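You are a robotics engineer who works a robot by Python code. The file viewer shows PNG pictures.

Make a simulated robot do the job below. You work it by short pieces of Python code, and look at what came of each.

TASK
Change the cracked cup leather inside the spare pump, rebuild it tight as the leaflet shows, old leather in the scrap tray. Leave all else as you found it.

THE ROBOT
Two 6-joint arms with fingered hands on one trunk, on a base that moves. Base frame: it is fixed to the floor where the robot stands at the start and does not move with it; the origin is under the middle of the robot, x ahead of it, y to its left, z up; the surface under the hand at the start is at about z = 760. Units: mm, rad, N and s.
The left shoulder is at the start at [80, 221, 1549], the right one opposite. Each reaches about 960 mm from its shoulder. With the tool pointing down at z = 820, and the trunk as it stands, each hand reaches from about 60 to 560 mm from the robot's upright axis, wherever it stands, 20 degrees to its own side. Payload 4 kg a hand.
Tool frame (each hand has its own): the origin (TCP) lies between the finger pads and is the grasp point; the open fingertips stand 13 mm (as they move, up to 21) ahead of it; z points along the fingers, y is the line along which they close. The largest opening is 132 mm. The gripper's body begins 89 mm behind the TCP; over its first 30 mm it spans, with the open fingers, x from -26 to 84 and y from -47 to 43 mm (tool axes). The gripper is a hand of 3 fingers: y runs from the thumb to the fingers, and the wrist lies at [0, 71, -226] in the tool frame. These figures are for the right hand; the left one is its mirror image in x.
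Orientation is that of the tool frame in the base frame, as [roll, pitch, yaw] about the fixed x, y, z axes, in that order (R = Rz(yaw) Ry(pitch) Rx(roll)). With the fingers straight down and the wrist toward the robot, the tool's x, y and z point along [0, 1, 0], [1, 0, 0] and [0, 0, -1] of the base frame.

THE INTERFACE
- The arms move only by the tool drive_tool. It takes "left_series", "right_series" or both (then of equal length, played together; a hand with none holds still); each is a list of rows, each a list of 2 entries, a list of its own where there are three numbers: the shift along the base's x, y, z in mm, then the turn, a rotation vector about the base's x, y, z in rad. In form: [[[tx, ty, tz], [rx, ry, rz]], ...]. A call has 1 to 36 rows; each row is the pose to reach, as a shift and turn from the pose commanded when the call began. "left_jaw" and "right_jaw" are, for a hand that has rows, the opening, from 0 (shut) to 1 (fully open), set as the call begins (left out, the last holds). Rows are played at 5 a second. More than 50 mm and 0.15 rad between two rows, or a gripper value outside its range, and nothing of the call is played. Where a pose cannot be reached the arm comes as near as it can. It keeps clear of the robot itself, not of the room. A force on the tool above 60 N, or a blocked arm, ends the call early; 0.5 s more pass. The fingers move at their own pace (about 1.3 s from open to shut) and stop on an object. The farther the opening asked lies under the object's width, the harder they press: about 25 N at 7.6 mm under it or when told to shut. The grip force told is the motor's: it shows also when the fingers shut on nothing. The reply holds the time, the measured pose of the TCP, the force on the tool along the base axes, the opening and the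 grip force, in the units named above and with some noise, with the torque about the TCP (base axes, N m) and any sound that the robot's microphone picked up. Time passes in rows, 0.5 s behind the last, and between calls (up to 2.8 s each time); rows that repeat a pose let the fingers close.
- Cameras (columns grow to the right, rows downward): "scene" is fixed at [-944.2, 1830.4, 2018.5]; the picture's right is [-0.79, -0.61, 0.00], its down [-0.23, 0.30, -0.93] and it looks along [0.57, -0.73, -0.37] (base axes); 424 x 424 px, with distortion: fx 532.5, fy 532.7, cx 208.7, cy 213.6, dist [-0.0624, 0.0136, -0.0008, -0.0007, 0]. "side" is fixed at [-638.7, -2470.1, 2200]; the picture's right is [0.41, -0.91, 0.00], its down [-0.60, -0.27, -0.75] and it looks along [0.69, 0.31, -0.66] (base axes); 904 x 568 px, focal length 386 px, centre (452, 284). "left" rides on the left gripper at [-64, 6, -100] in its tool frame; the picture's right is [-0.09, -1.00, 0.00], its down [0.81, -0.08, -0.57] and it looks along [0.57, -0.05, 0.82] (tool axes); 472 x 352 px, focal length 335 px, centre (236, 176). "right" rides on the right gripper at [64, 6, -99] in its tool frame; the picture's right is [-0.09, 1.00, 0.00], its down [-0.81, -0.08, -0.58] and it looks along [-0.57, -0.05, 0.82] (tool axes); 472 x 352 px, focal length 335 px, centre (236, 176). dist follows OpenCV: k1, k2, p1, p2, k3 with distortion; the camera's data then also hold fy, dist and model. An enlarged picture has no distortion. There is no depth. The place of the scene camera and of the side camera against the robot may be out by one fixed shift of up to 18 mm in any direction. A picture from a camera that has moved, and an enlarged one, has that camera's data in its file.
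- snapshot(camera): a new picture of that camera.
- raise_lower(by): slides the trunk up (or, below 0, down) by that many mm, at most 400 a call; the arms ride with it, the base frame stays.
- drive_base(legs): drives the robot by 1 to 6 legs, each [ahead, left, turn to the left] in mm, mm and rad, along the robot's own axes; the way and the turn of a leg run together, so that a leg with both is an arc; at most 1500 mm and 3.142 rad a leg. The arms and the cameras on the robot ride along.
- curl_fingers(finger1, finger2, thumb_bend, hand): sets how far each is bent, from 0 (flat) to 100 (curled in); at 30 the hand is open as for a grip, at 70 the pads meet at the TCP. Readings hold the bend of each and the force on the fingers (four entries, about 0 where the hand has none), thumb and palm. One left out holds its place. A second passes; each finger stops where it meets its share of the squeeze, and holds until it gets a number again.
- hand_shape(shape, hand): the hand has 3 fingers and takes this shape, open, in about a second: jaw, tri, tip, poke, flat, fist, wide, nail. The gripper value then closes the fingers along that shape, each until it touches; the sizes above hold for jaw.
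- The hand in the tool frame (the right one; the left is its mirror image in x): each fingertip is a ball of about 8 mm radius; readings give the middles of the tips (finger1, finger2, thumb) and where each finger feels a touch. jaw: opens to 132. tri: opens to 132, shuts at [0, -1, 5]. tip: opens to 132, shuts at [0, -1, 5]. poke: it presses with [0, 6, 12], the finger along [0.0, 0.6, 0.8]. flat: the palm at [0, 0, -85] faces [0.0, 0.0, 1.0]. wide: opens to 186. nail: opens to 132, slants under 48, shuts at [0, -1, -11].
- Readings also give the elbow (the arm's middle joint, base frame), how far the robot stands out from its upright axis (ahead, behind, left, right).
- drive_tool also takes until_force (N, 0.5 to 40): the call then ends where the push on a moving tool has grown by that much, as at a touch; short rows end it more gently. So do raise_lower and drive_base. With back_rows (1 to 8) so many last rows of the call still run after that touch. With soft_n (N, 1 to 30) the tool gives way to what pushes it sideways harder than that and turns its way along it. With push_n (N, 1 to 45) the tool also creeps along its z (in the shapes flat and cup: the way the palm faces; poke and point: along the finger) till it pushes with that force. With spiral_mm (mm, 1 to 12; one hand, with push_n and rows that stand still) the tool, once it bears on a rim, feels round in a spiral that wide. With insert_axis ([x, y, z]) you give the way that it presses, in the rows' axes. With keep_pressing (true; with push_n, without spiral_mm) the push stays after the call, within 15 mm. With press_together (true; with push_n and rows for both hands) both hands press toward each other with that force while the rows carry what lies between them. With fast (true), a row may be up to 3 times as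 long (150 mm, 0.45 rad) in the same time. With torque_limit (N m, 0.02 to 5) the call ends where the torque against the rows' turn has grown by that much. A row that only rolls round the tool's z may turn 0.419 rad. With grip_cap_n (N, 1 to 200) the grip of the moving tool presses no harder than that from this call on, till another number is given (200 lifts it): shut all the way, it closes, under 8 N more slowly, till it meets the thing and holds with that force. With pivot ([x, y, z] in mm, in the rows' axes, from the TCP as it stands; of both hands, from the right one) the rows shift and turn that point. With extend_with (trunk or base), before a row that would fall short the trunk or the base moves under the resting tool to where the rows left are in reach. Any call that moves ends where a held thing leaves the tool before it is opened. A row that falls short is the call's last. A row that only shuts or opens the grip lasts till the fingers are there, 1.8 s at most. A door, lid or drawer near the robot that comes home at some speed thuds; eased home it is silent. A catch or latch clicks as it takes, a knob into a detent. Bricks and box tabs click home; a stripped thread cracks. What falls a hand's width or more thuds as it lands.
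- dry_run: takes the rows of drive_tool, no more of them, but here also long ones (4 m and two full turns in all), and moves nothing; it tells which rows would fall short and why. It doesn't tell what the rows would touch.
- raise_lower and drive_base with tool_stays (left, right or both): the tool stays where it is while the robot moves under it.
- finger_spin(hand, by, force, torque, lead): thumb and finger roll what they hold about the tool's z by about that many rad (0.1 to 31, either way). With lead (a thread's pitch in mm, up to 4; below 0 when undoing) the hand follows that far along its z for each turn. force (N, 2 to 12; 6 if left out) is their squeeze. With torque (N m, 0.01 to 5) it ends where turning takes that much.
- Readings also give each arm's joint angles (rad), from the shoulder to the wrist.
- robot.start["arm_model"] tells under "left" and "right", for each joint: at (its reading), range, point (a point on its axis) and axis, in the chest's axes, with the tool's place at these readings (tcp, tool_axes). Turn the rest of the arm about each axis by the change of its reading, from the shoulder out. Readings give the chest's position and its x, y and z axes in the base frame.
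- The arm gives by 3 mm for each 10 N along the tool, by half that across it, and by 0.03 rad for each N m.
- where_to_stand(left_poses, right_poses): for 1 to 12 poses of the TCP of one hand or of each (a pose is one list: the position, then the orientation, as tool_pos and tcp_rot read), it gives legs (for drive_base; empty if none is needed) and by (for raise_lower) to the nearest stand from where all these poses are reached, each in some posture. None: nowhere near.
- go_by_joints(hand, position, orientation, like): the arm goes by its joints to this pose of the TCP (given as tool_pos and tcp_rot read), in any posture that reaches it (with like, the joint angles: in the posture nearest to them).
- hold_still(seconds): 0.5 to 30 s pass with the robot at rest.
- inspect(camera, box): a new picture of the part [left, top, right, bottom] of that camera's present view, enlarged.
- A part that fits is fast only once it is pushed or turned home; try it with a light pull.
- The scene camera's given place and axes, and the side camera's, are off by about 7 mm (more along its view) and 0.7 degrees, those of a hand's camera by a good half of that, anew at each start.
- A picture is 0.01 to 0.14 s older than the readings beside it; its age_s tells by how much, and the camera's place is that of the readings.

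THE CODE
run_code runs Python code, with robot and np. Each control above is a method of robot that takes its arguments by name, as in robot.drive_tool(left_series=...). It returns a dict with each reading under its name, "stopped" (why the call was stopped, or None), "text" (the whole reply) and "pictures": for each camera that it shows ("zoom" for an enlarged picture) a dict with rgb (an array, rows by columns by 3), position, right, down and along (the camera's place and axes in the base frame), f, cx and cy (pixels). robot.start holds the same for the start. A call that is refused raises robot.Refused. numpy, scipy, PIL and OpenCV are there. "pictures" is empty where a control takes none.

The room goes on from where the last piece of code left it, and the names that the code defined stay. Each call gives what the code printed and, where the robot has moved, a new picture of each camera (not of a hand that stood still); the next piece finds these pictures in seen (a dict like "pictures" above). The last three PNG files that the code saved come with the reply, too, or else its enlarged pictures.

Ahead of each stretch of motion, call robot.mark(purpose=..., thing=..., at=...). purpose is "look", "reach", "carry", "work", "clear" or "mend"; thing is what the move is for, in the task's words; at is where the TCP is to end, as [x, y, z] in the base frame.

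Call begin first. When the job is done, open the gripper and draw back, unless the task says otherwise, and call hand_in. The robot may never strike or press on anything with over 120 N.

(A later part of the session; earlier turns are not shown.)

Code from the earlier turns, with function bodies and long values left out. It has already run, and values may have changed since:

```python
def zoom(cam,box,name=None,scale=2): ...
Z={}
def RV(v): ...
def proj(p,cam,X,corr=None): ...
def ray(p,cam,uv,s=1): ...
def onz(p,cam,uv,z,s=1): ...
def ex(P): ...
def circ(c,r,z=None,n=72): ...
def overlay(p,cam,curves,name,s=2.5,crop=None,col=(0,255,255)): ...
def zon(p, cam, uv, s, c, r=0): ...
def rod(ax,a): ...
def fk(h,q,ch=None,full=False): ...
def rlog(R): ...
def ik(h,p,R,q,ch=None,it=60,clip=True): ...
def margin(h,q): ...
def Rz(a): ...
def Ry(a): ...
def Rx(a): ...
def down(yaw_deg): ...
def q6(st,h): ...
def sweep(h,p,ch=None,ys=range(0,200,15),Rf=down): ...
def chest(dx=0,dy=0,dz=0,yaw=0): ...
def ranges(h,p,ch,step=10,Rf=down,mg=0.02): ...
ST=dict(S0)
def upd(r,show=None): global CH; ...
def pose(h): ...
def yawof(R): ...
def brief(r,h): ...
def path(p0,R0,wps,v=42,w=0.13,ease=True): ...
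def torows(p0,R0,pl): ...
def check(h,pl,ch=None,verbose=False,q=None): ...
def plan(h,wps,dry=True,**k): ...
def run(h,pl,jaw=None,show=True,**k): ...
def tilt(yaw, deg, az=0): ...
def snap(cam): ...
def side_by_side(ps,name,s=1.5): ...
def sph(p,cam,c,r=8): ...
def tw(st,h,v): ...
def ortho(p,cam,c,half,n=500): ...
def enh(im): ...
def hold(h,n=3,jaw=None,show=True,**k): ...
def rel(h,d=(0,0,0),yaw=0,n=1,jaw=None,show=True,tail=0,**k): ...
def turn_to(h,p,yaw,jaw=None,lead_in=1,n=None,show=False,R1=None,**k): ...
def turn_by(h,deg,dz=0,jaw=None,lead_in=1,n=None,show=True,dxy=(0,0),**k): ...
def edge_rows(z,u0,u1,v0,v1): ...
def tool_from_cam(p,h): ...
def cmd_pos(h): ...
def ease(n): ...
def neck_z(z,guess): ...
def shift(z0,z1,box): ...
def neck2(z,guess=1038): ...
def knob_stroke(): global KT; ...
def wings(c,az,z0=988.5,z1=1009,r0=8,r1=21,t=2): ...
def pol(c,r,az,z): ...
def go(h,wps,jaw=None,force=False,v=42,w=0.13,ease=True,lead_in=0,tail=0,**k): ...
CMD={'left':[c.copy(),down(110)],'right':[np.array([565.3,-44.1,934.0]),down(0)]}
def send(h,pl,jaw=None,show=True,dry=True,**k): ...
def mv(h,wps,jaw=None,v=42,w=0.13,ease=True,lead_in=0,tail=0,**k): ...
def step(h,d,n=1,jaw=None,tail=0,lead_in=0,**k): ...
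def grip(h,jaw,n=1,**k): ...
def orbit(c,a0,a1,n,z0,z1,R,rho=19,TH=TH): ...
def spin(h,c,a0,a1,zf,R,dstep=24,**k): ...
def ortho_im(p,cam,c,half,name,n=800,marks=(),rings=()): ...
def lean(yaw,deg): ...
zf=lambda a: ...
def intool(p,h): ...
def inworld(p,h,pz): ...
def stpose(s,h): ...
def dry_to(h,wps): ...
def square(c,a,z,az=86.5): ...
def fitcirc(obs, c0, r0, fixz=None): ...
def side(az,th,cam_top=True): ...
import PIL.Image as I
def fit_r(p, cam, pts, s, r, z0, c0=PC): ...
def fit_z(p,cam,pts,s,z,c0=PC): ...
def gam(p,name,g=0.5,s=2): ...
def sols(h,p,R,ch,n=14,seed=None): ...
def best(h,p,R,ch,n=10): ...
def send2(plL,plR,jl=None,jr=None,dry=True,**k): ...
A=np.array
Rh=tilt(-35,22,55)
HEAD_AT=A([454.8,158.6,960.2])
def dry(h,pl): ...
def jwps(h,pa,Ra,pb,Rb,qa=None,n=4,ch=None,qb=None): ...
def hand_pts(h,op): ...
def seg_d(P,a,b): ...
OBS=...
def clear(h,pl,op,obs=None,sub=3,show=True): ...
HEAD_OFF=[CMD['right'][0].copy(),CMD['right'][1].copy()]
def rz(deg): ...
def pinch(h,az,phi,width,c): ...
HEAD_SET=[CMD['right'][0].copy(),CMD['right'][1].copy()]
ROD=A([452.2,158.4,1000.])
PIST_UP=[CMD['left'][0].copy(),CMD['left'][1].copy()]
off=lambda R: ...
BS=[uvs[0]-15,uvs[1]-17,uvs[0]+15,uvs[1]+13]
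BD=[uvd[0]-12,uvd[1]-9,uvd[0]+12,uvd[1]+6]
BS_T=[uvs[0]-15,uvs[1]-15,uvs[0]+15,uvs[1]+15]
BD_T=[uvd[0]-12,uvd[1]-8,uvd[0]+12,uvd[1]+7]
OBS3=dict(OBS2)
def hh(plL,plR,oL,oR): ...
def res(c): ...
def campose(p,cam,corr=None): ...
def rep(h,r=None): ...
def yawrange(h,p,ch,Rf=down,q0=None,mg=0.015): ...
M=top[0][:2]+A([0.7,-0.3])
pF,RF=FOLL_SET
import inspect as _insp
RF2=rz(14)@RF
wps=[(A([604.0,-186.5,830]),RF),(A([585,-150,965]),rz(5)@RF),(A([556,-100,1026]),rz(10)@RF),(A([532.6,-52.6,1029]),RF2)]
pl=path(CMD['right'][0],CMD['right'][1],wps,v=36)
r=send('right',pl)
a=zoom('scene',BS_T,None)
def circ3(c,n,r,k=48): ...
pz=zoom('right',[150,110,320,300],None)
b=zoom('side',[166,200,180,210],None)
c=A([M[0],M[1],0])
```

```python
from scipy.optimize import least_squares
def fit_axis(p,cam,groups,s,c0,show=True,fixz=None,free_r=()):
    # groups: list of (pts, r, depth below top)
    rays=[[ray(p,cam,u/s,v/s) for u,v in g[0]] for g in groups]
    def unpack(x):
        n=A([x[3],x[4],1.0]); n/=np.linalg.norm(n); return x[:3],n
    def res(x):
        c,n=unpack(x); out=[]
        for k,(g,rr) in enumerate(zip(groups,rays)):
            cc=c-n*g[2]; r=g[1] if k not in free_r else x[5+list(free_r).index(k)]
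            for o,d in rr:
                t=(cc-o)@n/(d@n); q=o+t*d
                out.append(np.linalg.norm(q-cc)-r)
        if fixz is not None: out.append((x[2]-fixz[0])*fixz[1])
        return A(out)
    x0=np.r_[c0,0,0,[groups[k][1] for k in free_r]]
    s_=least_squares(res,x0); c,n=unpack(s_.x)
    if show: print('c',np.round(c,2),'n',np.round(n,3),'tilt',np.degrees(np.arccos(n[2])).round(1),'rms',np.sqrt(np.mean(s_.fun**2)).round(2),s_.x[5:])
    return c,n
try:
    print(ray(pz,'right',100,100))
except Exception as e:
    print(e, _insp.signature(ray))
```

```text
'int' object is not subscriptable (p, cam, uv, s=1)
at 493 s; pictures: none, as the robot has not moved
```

```python
print(ray(pz,'right',(100,100),3))
def fit_axis(p,cam,groups,s,c0,show=True,fixz=None,free_r=()):
    rays=[[ray(p,cam,uv,s) for uv in g[0]] for g in groups]
    def unpack(x):
        n=A([x[3],x[4],1.0]); n/=np.linalg.norm(n); return x[:3],n
    def res(x):
        c,n=unpack(x); out=[]
        for k,(g,rr) in enumerate(zip(groups,rays)):
            cc=c-n*g[2]; r=g[1] if k not in free_r else x[5+list(free_r).index(k)]
            for o,d in rr:
                t=(cc-o)@n/(d@n); q=o+t*d
                out.append(np.linalg.norm(q-cc)-r)
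        if fixz is not None: out.append((x[2]-fixz[0])*fixz[1])
        return A(out)
    x0=np.r_[c0,0,0,[groups[k][1] for k in free_r]]
    s_=least_squares(res,x0); c,n=unpack(s_.x)
    if show: print('c',np.round(c,2),'n',np.round(n,3),'tilt',np.degrees(np.arccos(n[2])).round(1),'rms',np.sqrt(np.mean(s_.fun**2)).round(2),s_.x[5:])
    return c,n
G=[([(582,190),(640,122),(745,93),(840,117),(915,185),(915,405),(860,443),(780,461),(700,445),(630,395),(580,325)],14.2,0),
   ([(643,255),(665,193),(745,157),(830,183),(885,275),(860,348),(780,385),(695,355)],8.6,0),
   ([(412,505),(450,565),(530,640),(620,680),(720,695),(820,680),(900,640),(965,580),(998,510),(975,262),(660,75),(580,87),(520,110)],26.2,17),
   ([(665,302),(700,298),(750,320),(785,375)],8,24)]
c,n=fit_axis(pz,'right',G,3,A([536.5,-55.6,1024]),free_r=(1,2,3),fixz=(1023.6,0.3))
cb=c-24*n; print('bottom',cb)
ps=pose('right'); print(ps[0], ST['right_tool_pos'])
cr,nr=fit_axis(pz,'right',[([(262,790),(300,680),(430,611),(600,725),(612,790),(560,915),(435,968),(310,915)],32.4,0)],3,A([536.5,-55.6,786]),fixz=(786,3))
print(onz(pz,'right',(437,790),786,3) if True else '')
```

```text
(array([ 478.78,  -38.3 , 1138.82]), array([ 0.42,  0.22, -0.88]))
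c [ 537.21  -55.06 1023.61] n [ 0.05 -0.    1.  ] tilt 3.0 rms 0.18 [ 8.81 26.    9.04]
bottom [535.94 -54.99 999.65]
[ 533.3  -51.2 1026.1] [533.3, -51.2, 1026.1]
c [534.51 -56.29 786.  ] n [-0.03 -0.05  1.  ] tilt 3.4 rms 0.11 []
[533.34 -55.86 786.  ]
at 493 s; pictures: none, as the robot has not moved
```

```python
robot.mark(purpose='carry',thing='follower',at=[533.2,-52.0,802])
Rq=RV(A([0,-np.radians(1.2),0]))@RF2 if callable(RV) else None
print(np.round(Rq,3))
zs=[1023,1016,1009,1002,994,985,970,950,930,910,890,870,850,835,825,818,812,807,803,800]
pl=[(A([np.interp(z,[800,1010,1029],[533.2,532.3,532.5]),np.interp(z,[800,1010,1029],[-52.1,-53.3,-53.0]),z]),Rq) for z in zs]
r=send('right',pl,until_force=3.0)
print(r['text'][:600])
pz=zoom('right',[150,110,320,300],None); Z['rf_3']=pz
I.fromarray(pz['rgb']).resize((472*2,352*2),I.LANCZOS).save('a.png')
a=zoom('scene',BS,None); b=zoom('side',BD,None)
I.fromarray(a['rgb']).resize((700,700)).save('s.png'); I.fromarray(b['rgb']).save('b.png')
```

```text
[[ 0.45  0.29  0.84]
 [ 0.42 -0.91  0.09]
 [ 0.79  0.31 -0.53]]
t=502.2 p=[533.2 -52.5 822.1] cmd=[533.04 -52.15 823.33] yaw=-72.4 dR=[0. 0. 0.] F=[0.3, 1.2, -2.9] Fm=None T=[0.01, 0.0, 0.0] w=32.9 ff=[0.1, 9.8, 0.0, 0.0, 11.1, 0.0] STOP stopped in row 17 (right hand): the force on the tool changed by as mu 
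t: 502.2
left_tool_pos: [569.0, 129.5, 1057.8]
left_tcp_rot: [-3.134, 1.219, 3.081]
left_contact_force: [0.0, 0.3, 0.6]
left_torque: [-0.03, 0.01, -0.03]
left_grip_width: 35.7
left_gripper_force: 0.1
left_shape: jaw
left_bend: [59.0, 59.0, 59.0]
left_finger forces: [0.1, 0.0, 0.0, 0.1, 0.0, 0.0]
left_fingertips: [[-11.4, 25.7, 6.1], [11.6, 26.6, 6.3], [0.1, -27.6, 4.5]]
left_joint angles: [-0.023, -0.264, 0.0, 1.824, 1.21, -0.805, 0.48]
left_elbow: [18.4, 221.4, 1177.5]
right_tool_pos: [533.2, -52.5, 822.1]
right_tcp_rot: [2.622, -0.906, 0.731]
right_contact_force: [0.3, 1.2, -2.9]
right_torqu
at 502 s; pictures: scene, right, side, a.png, s.png, b.png
```

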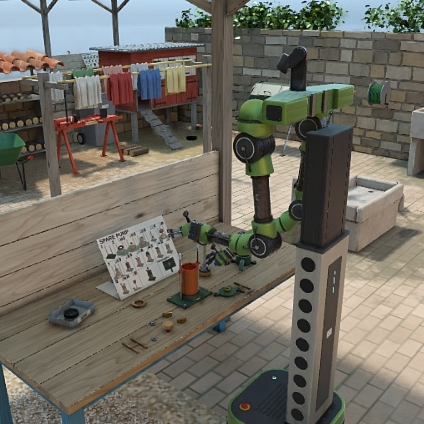

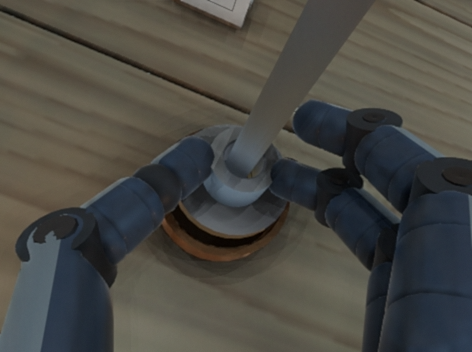

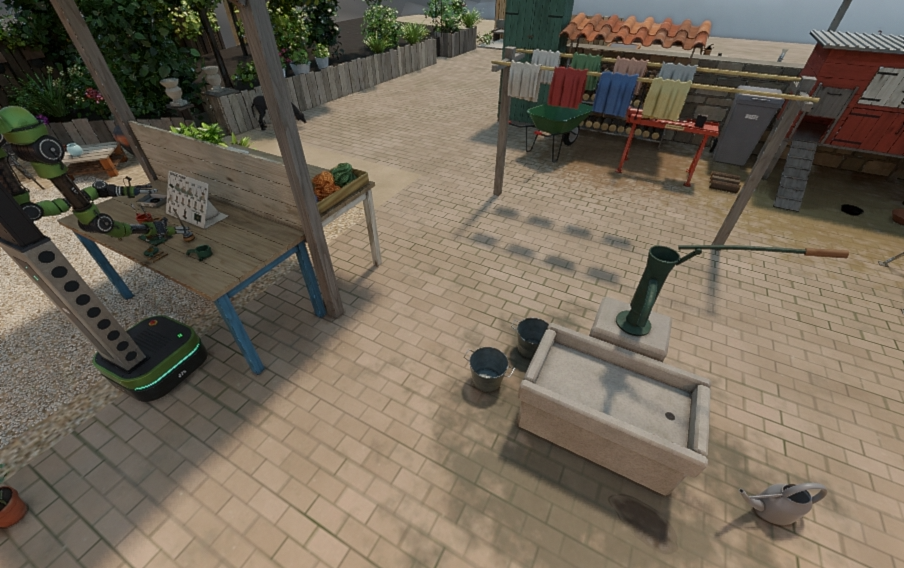

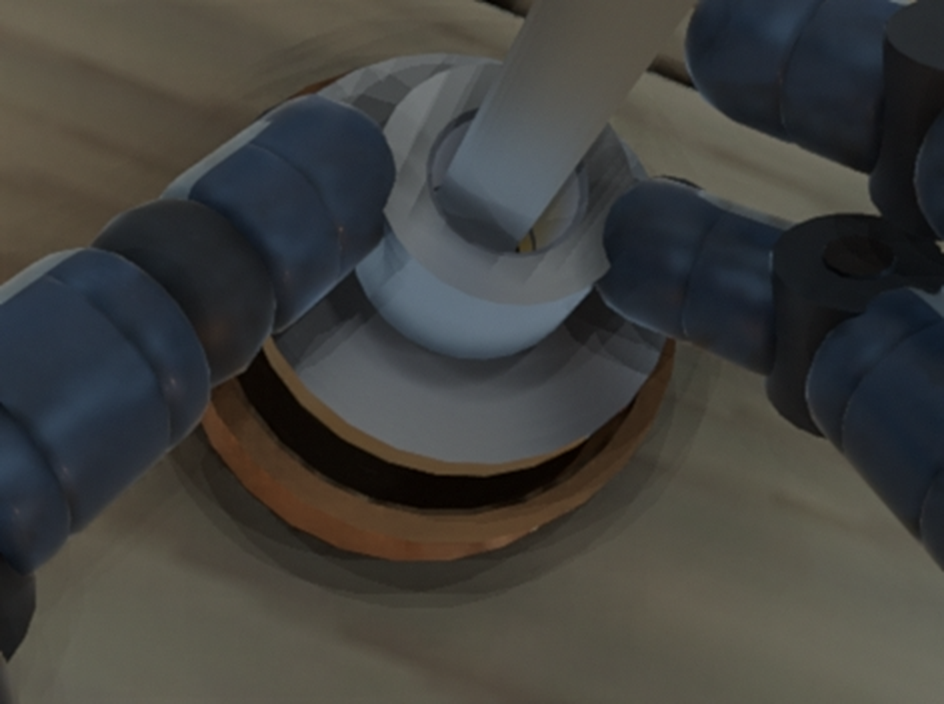

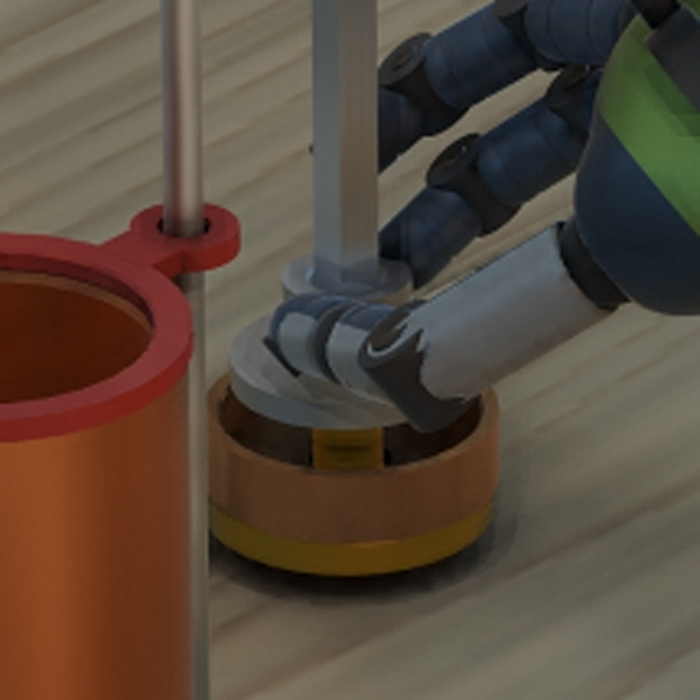

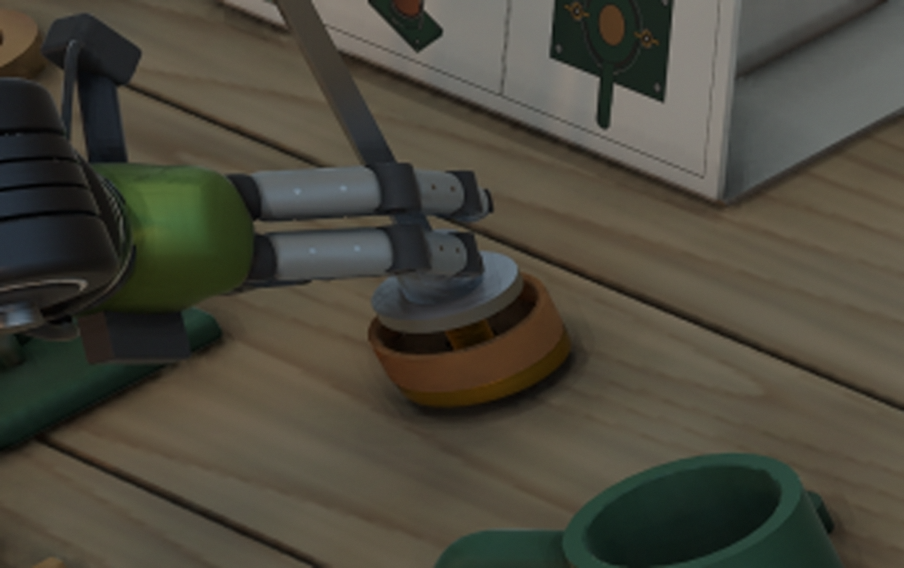

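```python
print(r['text'][600:])
I.fromarray(np.clip((pz['rgb']/255.)**0.6*255,0,255).astype(np.uint8)).resize((472*3,352*3),I.LANCZOS).save('a.png')
c=A([M[0],M[1],0])
overlay(pz,'right',[circ(c,32.4,786),square(c,10,819.6,78),square(c,10,850,78),circ(c,8.8,819.6),circ(c,26,802.6)],'o.png',s=3)
```

```text
e: [0.01, 0.0, 0.0]
right_grip_width: 32.9
right_gripper_force: 10.7
right_shape: fingers
right_bend: [56.0, 63.0, 67.0]
right_finger forces: [0.1, 9.8, 0.0, 0.0, 11.1, 0.0]
right_fingertips: [[11.9, 31.2, 4.1], [-11.9, 19.6, 4.0], [-0.1, -14.3, 5.1]]
right_touch: [-, [-9.9, 16.2, 4.2], [-1.8, -8.8, 4.8]]
right_joint angles: [-0.288, -0.047, 0.0, 1.079, 1.187, -0.562, 0.136]
right_elbow: [100.8, -217.0, 1172.2]
right joints allow a turn about the tool's z of: [1.047, -4.538]
trunk travel left (down, up): [-803.0, 37.0]
robot x, y, heading: [-0.5, 2.1, 0.001]
stands out: [593.0, 290.0, 295.0, 310.0]
chest position: [2.4, 0.2, 1550.4]
chest axes: [[1.0, 0.0, -0.0014], [0.0, 1.0, -0.0002], [0.0014, 0.0002, 1.0]]
stopped in row 17 (right hand): the force on the tool changed by as much as was asked; the commanded pose now lies on the row's line, as far along as the tool got
at 502 s; pictures: a.png, o.png
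```

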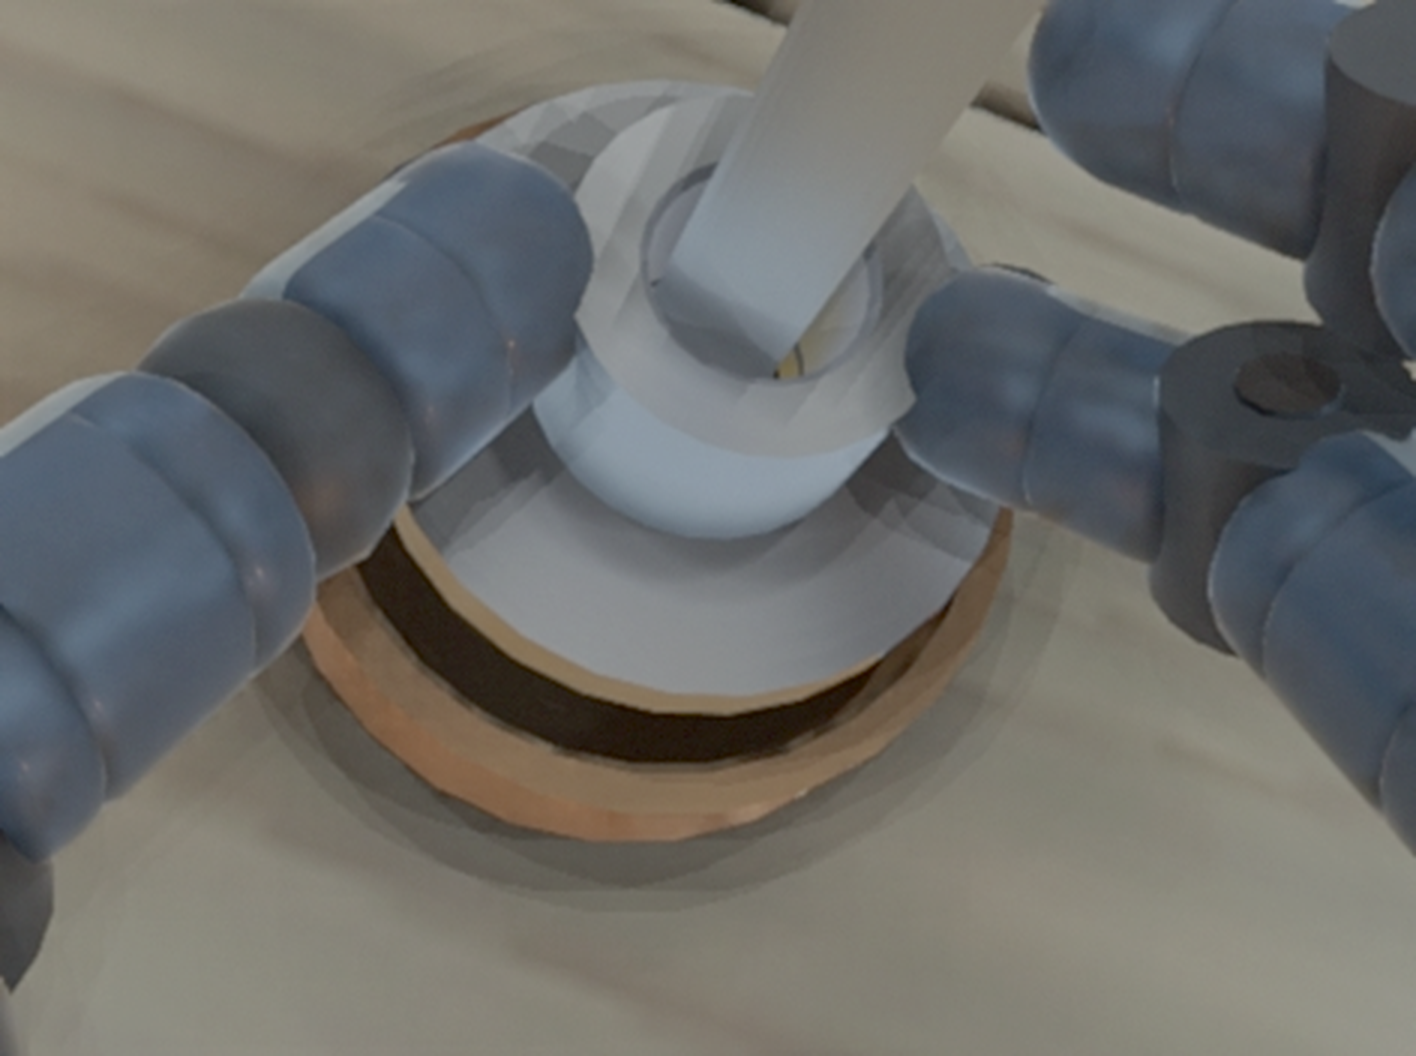

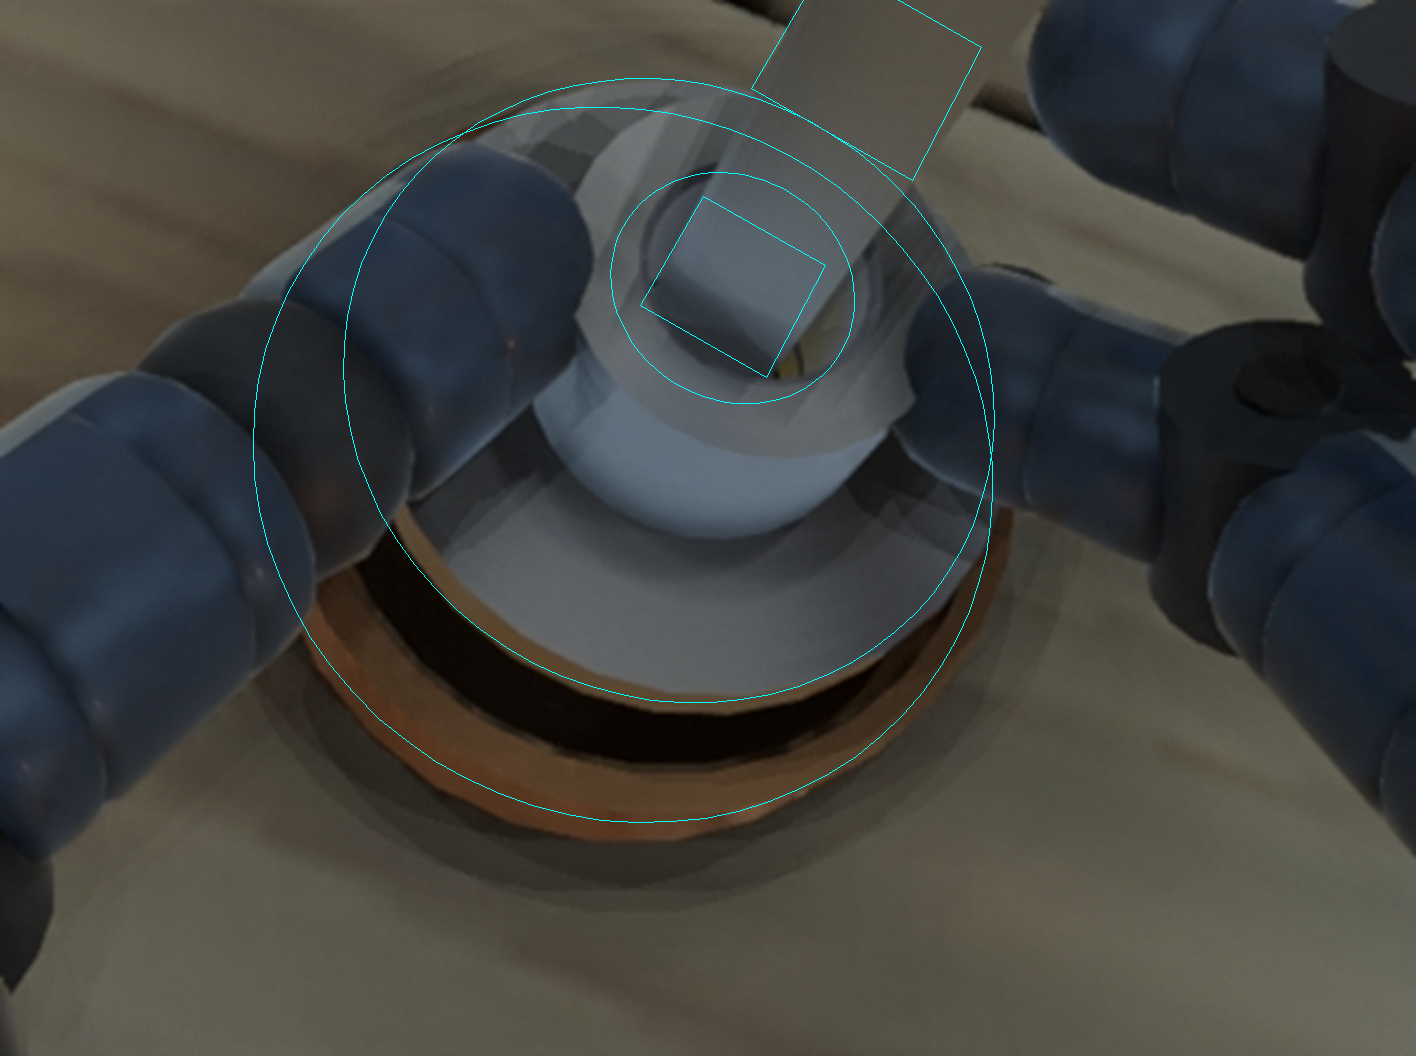

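```python
robot.mark(purpose='work',thing='follower',at=[533.1,-51.6,801])
zs=[820,816,812,808,805,803,801,799.5,798]
pl=[(A([533.1,-51.6,z]),Rq) for z in zs]
r=send('right',pl,until_force=13.0)
print(r.get('heard'), r['right_fingertips'], r['right_touch'])
pz=zoom('right',[150,110,320,300],None); Z['rf_4']=pz
I.fromarray(np.clip((pz['rgb']/255.)**0.6*255,0,255).astype(np.uint8)).resize((472*2,352*2),I.LANCZOS).save('a.png')
a=zoom('scene',BS,None); b=zoom('side',BD,None)
I.fromarray(a['rgb']).resize((700,700)).save('s.png'); I.fromarray(b['rgb']).save('b.png')
```

```text
t=504.4 p=[531.7 -52.1 801. ] cmd=[533.1 -51.6 798. ] yaw=-72.4 dR=[-0.2  -0.45  0.08] F=[-2.3, 1.1, 10.8] Fm=None T=[0.0, -0.03, -0.03] w=31.6 ff=[0.1, 11.7, 0.0, 0.0, 13.3, 0.1]  ['heard: snap']
snap [[11.9, 31.2, 4.1], [-11.5, 21.0, 4.1], [-0.9, -13.7, 3.2]] [None, [-10.1, 17.6, 3.3], [-1.9, -9.8, 4.6]]
at 504 s; pictures: scene, right, side, a.png, s.png, b.png
```

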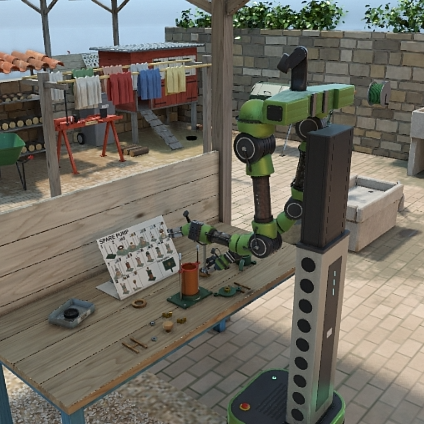

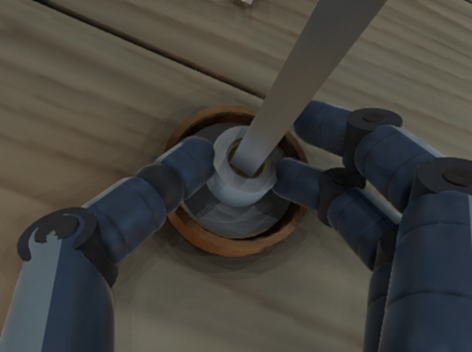

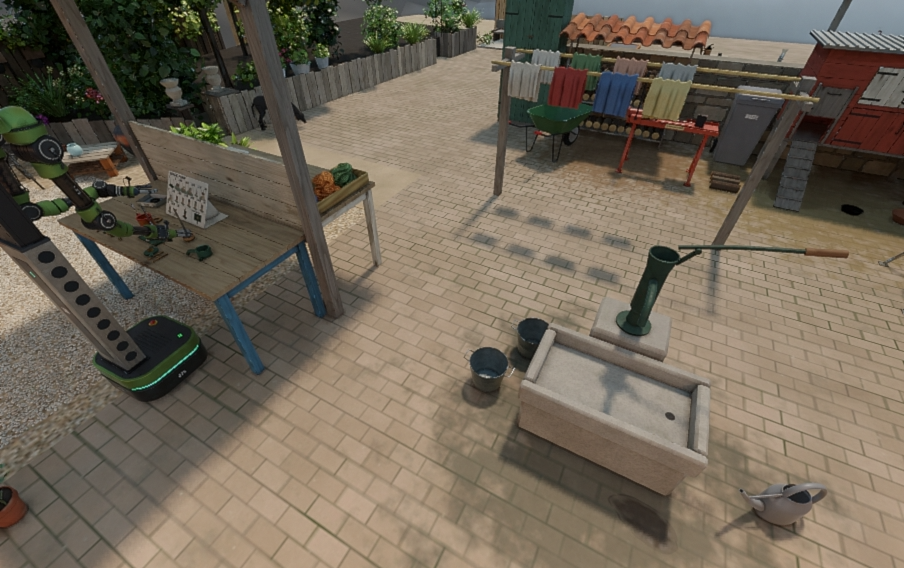

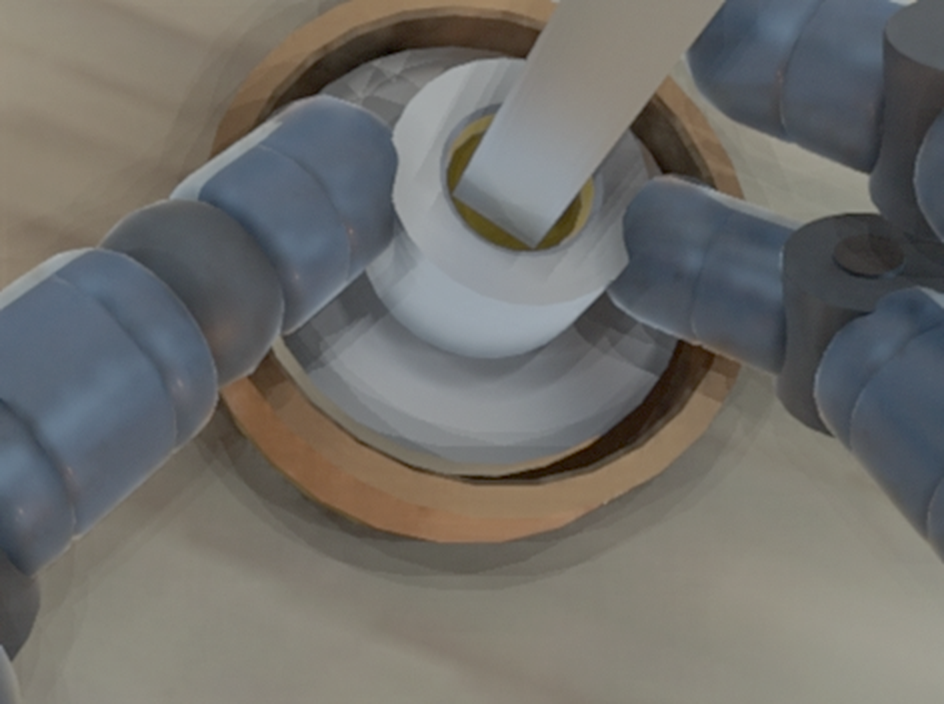

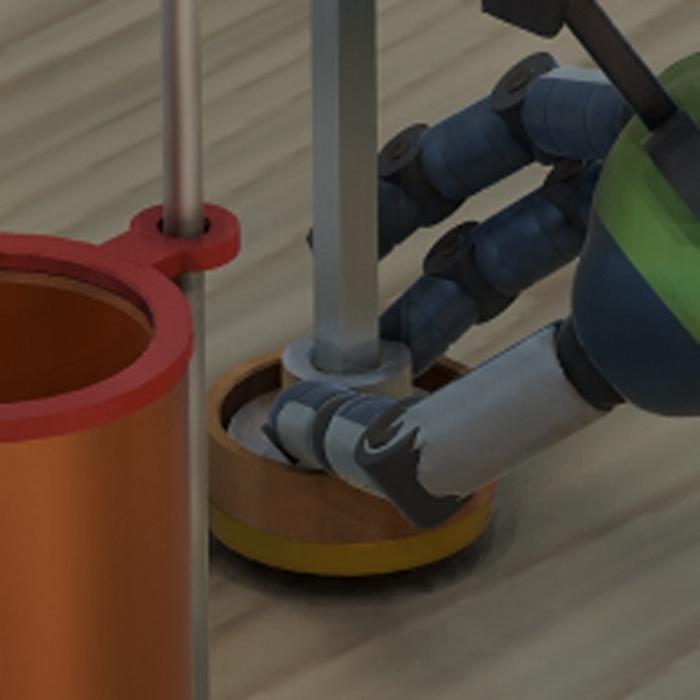

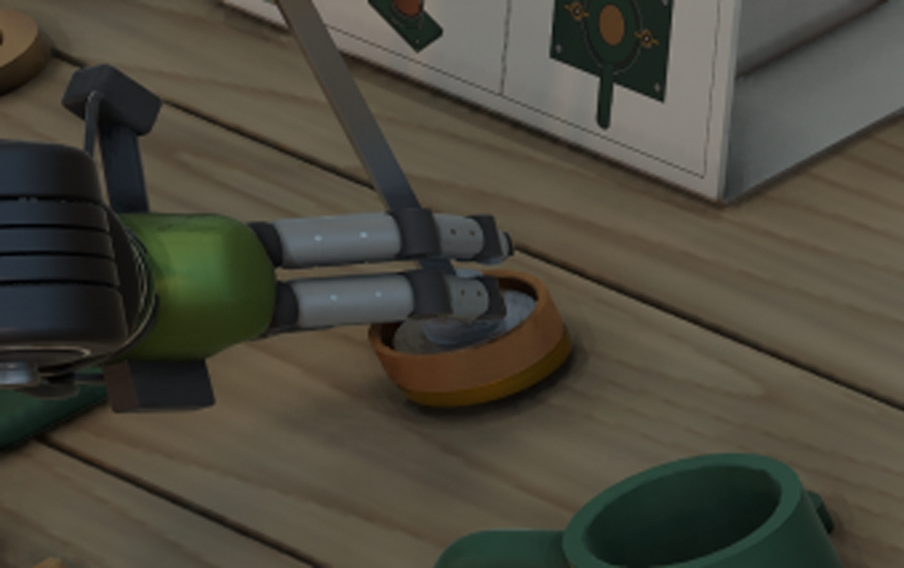

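```python
a_=onz(pz,'right',(455,190),795.5,2); b_=onz(pz,'right',(537,249),795.5,2)
d=b_-a_; print(a_,b_,np.linalg.norm(d),np.degrees(np.arctan2(d[1],d[0]))%90)
nrm=A([-d[1],d[0],0])/np.linalg.norm(d); nrm*=np.sign(nrm[0]); print('rod centre',(a_+b_)/2+nrm*5)
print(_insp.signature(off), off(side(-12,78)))
Rg=side(-12,78); print(np.round(Rg,2))
print(OBS3.keys(), OBS.keys())
print(OBS3)
pl_=snap('left'); I.fromarray(pl_['rgb']).resize((944,704)).save('l.png')
print(ROD, PIST_UP)
```

```text
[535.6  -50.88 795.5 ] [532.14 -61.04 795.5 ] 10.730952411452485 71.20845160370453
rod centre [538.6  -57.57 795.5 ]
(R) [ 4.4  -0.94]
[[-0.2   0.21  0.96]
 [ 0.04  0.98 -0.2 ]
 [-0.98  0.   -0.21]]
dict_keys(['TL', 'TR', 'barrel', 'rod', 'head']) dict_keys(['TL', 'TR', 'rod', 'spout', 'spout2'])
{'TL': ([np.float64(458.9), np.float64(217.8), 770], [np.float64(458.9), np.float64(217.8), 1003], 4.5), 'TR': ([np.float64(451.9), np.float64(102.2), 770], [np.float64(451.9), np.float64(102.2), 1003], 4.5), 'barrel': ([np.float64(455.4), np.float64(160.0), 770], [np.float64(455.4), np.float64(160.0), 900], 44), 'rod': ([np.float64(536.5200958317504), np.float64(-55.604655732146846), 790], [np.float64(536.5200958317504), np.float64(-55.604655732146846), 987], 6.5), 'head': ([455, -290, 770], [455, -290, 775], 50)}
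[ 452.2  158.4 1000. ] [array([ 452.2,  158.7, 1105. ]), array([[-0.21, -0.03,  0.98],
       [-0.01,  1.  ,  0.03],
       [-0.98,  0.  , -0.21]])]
at 504 s; pictures: l.png
```

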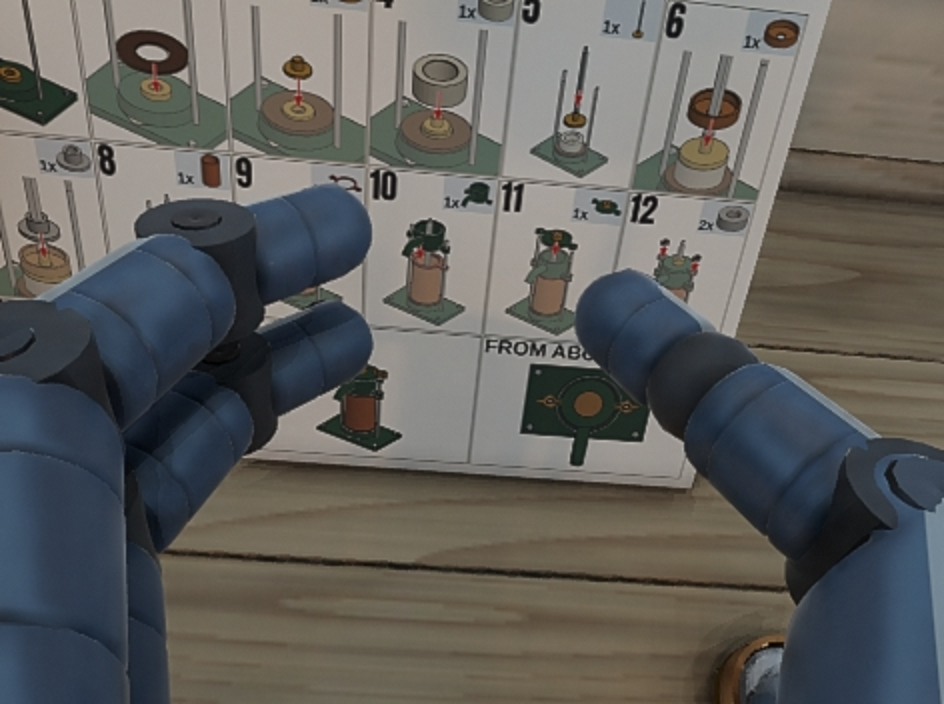

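```python
def rod_faces(c,z0,z1,half=4):
    ps=snap('scene'); u0=proj(ps,'scene',A([[c[0],c[1],z0]]))[0]; u1=proj(ps,'scene',A([[c[0],c[1],z1]]))[0]
    um=(u0+u1)/2
    p=zoom('scene',[um[0]-10,um[1]-10,um[0]+10,um[1]+10],None)
    g=p['rgb'].astype(float)
    from scipy.ndimage import map_coordinates
    cam=A(p['position']); v=A([c[0],c[1],0])-A([cam[0],cam[1],0]); v/=np.linalg.norm(v); rt=A([v[1],-v[0],0])
    ss=np.arange(-12,12.01,0.25); zz=np.linspace(z0,z1,20)
    prof=[]
    for s_ in ss:
        P=A([[c[0]+rt[0]*s_,c[1]+rt[1]*s_,z] for z in zz]); uv=proj(p,'scene',P)
        prof.append([map_coordinates(g[:,:,k],[uv[:,1]-0.5,uv[:,0]-0.5],order=1).mean() for k in range(3)])
    prof=A(prof); gr=np.linalg.norm(np.gradient(prof,axis=0),axis=1)
    from scipy.signal import find_peaks
    pk,_=find_peaks(gr,height=0.8)
    print([(ss[i],round(gr[i],1)) for i in pk], 'view az',np.degrees(np.arctan2(-v[1],-v[0])).round(1))
    return p
p=rod_faces(M,850,880); I.fromarray(p['rgb']).save('a.png')
p=rod_faces(M,815,840)
G=[([(393,190),(405,110),(470,60),(527,57),(625,265),(600,288),(545,303),(470,285),(420,245)],14.2,0),
   ([(441,170),(455,128),(500,103),(601,195),(580,235),(530,251),(470,225)],8.8,0)]
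c,n=fit_axis(pz,'right',G,2,A([536.5,-55.6,799]),fixz=(799,0.5))
cr,nr=fit_axis(pz,'right',[([(212,160),(250,72),(330,15),(745,205),(700,100),(740,385),(690,445),(600,495),(480,508),(370,480),(280,420),(230,375)],32.4,0)],2,A([536.5,-55.6,786]),fixz=(786,1))
```

```text
[(np.float64(-6.75), np.float64(13.2)), (np.float64(-1.0), np.float64(9.8)), (np.float64(6.25), np.float64(3.7)), (np.float64(7.25), np.float64(29.8)), (np.float64(8.75), np.float64(1.2)), (np.float64(11.0), np.float64(1.5))] view az 128.1
[(np.float64(-7.75), np.float64(3.9)), (np.float64(-6.75), np.float64(4.5)), (np.float64(-5.75), np.float64(0.9)), (np.float64(-1.0), np.float64(7.4)), (np.float64(6.0), np.float64(1.7)), (np.float64(7.0), np.float64(9.1)), (np.float64(8.5), np.float64(2.3)), (np.float64(10.25), np.float64(1.8)), (np.float64(11.75), np.float64(2.3))] view az 128.1
c [538.16 -57.02 799.03] n [ 0.   -0.01  1.  ] tilt 0.4 rms 0.12 []
c [537.14 -56.75 786.42] n [-0.01  0.07  1.  ] tilt 3.8 rms 0.58 []
at 504 s; pictures: a.png
```

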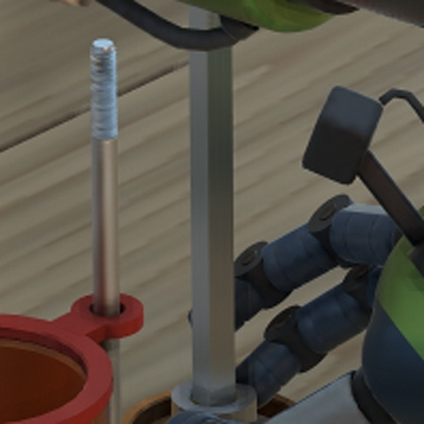

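```python
def grid(keys,name,g=0.7,w=700):
    ims=[I.fromarray(np.clip((Z[k]['rgb']/255.)**g*255,0,255).astype(np.uint8)) for k in keys]
    ims=[im.resize((w,int(w*im.height/im.width)),I.LANCZOS) for im in ims]
    nr=(len(ims)+1)//2; h=max(im.height for im in ims)
    W=I.new('RGB',(2*w,nr*h))
    for i,im in enumerate(ims): W.paste(im,((i%2)*w,(i//2)*h))
    W.save(name)
print([k for k in Z])
grid(['rh1','rh2','rh3','rh4'],'a.png'); grid(['rh5','rh6','rh7'] if 'rh5' in Z else ['rh6','rh7'],'b.png')
print(np.round(Rh,3), HEAD_SET, HEAD_AT, HEAD_OFF)
ps=snap('scene'); u=proj(ps,'scene',A([[455,-290,790]]))[0]; print(u)
a=zoom('scene',[u[0]-22,u[1]-22,u[0]+22,u[1]+22],None)
ps=snap('side'); u=proj(ps,'side',A([[455,-290,790]]))[0]; print(u)
b=zoom('side',[u[0]-22,u[1]-14,u[0]+22,u[1]+14],None)
Z['hd_s']=a; Z['hd_d']=b
grid(['hd_s','hd_d'],'c.png',g=0.8)
```

```text
['sc_pump', 'si_pump', 'l0', 'r0', 'sc_all', 'si_all', 'sc_leaf', 'si_lea', 'si_H2', 'sc_H1', 'l1', 'sc_l2', 'sc_h1', 'l1a', 'l1b', 'l1c', 'k0', 'lk0', 'k1', 'lk1', 'lk2', 'lk3', 'k2', 'k3', 'k4', 'k5', 'k6', 'lk6', 'lk7', 'k7', 'n0', 'lk2full', 'n1', 'ln1', 'n1s', 'ln2', 'n2', 'ln3', 'n3', 'n4', 'n5', 'n6', 'ln6', 'ln7', 'n7', 'ln8', 'ln9', 'n9', 'ln10', 'n10', 'n11', 'n12', 'ln11', 'ln12', 'ln13', 'ln14', 'ln15', 'n15', 'ln16', 'n16', 'ln17', 'n17', 'ln18', 'ln19', 'n19', 'ln20', 'ln21', 'ln22', 'ln23', 'ln24', 'n24', 'ln25', 'ln26', 'ln27', 'ln28', 'ln29', 'ln30', 'n30', 'ln31', 'ln32', 'ln33', 'll1', 'sl1', 'll2', 'll3', 'sl3', 'sl4', 'll4', 'll5', 'll6', 'sl6', 'sl7', 'in0', 'll7', 'sl8', 'lid_s', 'lid_h', 'bore', 'lp1', 'sp1', 'lp1z', 'lp2', 'lp3', 'lp4', 'sp4', 'sp4b', 'lp5', 'lp6', 'lp7', 'sp7', 'sp7s', 'lp8', 'lp9z', 'lp9', 'lp10', 'rh1', 'sh1', 'dh1', 'rh1z', 'lh1', 'rh2', 'sh2', 'dh2', 'rh3', 'sh3',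 'dh3', 'rh4', 'sh4', 'dh4', 'rh5', 'dh5', 'rh6', 'dh6', 'nl_s', 'nl_d', 'lq1', 'rh7', 'sq1', 'dq1', 'lq2', 'lq3', 'lq4', 'sq4', 'dq4', 'lq5', 'sq5', 'dq5', 'sq6', 'dq6', 'lq6', 'sq7', 'dq7', 'lq7', 'sq7t', 'dq7t', 'rf1', 'sf1', 'df1', 'rf1z', 'rf2', 'sf2', 'df2', 'rf2z', 'rf3z', 'sf3', 'rf4z', 'sf4', 'sf4t', 'df4t', 'df4', 'rf5z', 'sf5', 'df5', 'sf5t', 'df5t', 'rf6z', 'sf6', 'df6', 'df6t', 'sf6t', 'lr1', 'sr1t', 'dr1t', 'rf7z', 'sf7', 'rf8', 'sf8', 'df8', 'rf9z', 'sf9', 'lo1', 'lo1z', 'so1', 'do1', 'rn0', 'lo2', 'lo3', 'so3', 'do3', 'lo4', 'rn1', 'so4', 'lo5', 'rn2', 'st1', 'dn1', 'lo6', 'rn3', 'st2', 'dn2', 'lo7', 'rn4', 'dn3', 'sn3', 'rn5', 'rn6', 'sr2t', 'dr2t', 'rn7', 'rn7z', 'sr3t', 'dr3t', 'rn8z', 'dr4t', 'rn9z', 'sn9', 'dn9', 'rn10z', 'sn10', 'dn10', 'rg1z', 'sg1', 'rf_h', 'rf_g', 'rf_1', 'rf_2', 'rf_2s', 'rf_3', 'rf_4']
[[ 0.53  0.82  0.21]
 [ 0.76 -0.57  0.31]
 [ 0.38  0.   -0.93]] [array([ 455. , -290. ,  800.5]), array([[ 0.93, -0.03,  0.37],
       [-0.03, -1.  , -0.01],
       [ 0.37,  0.  , -0.93]])] [454.8 158.6 960.2] [array([ 453.9,  158.3, 1057.2]), array([[ 0.53,  0.82,  0.21],
       [ 0.76, -0.57,  0.31],
       [ 0.37,  0.  , -0.93]])]
[244.27 257.41]
[202.75 251.46]
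at 504 s; pictures: a.png, b.png, c.png
```

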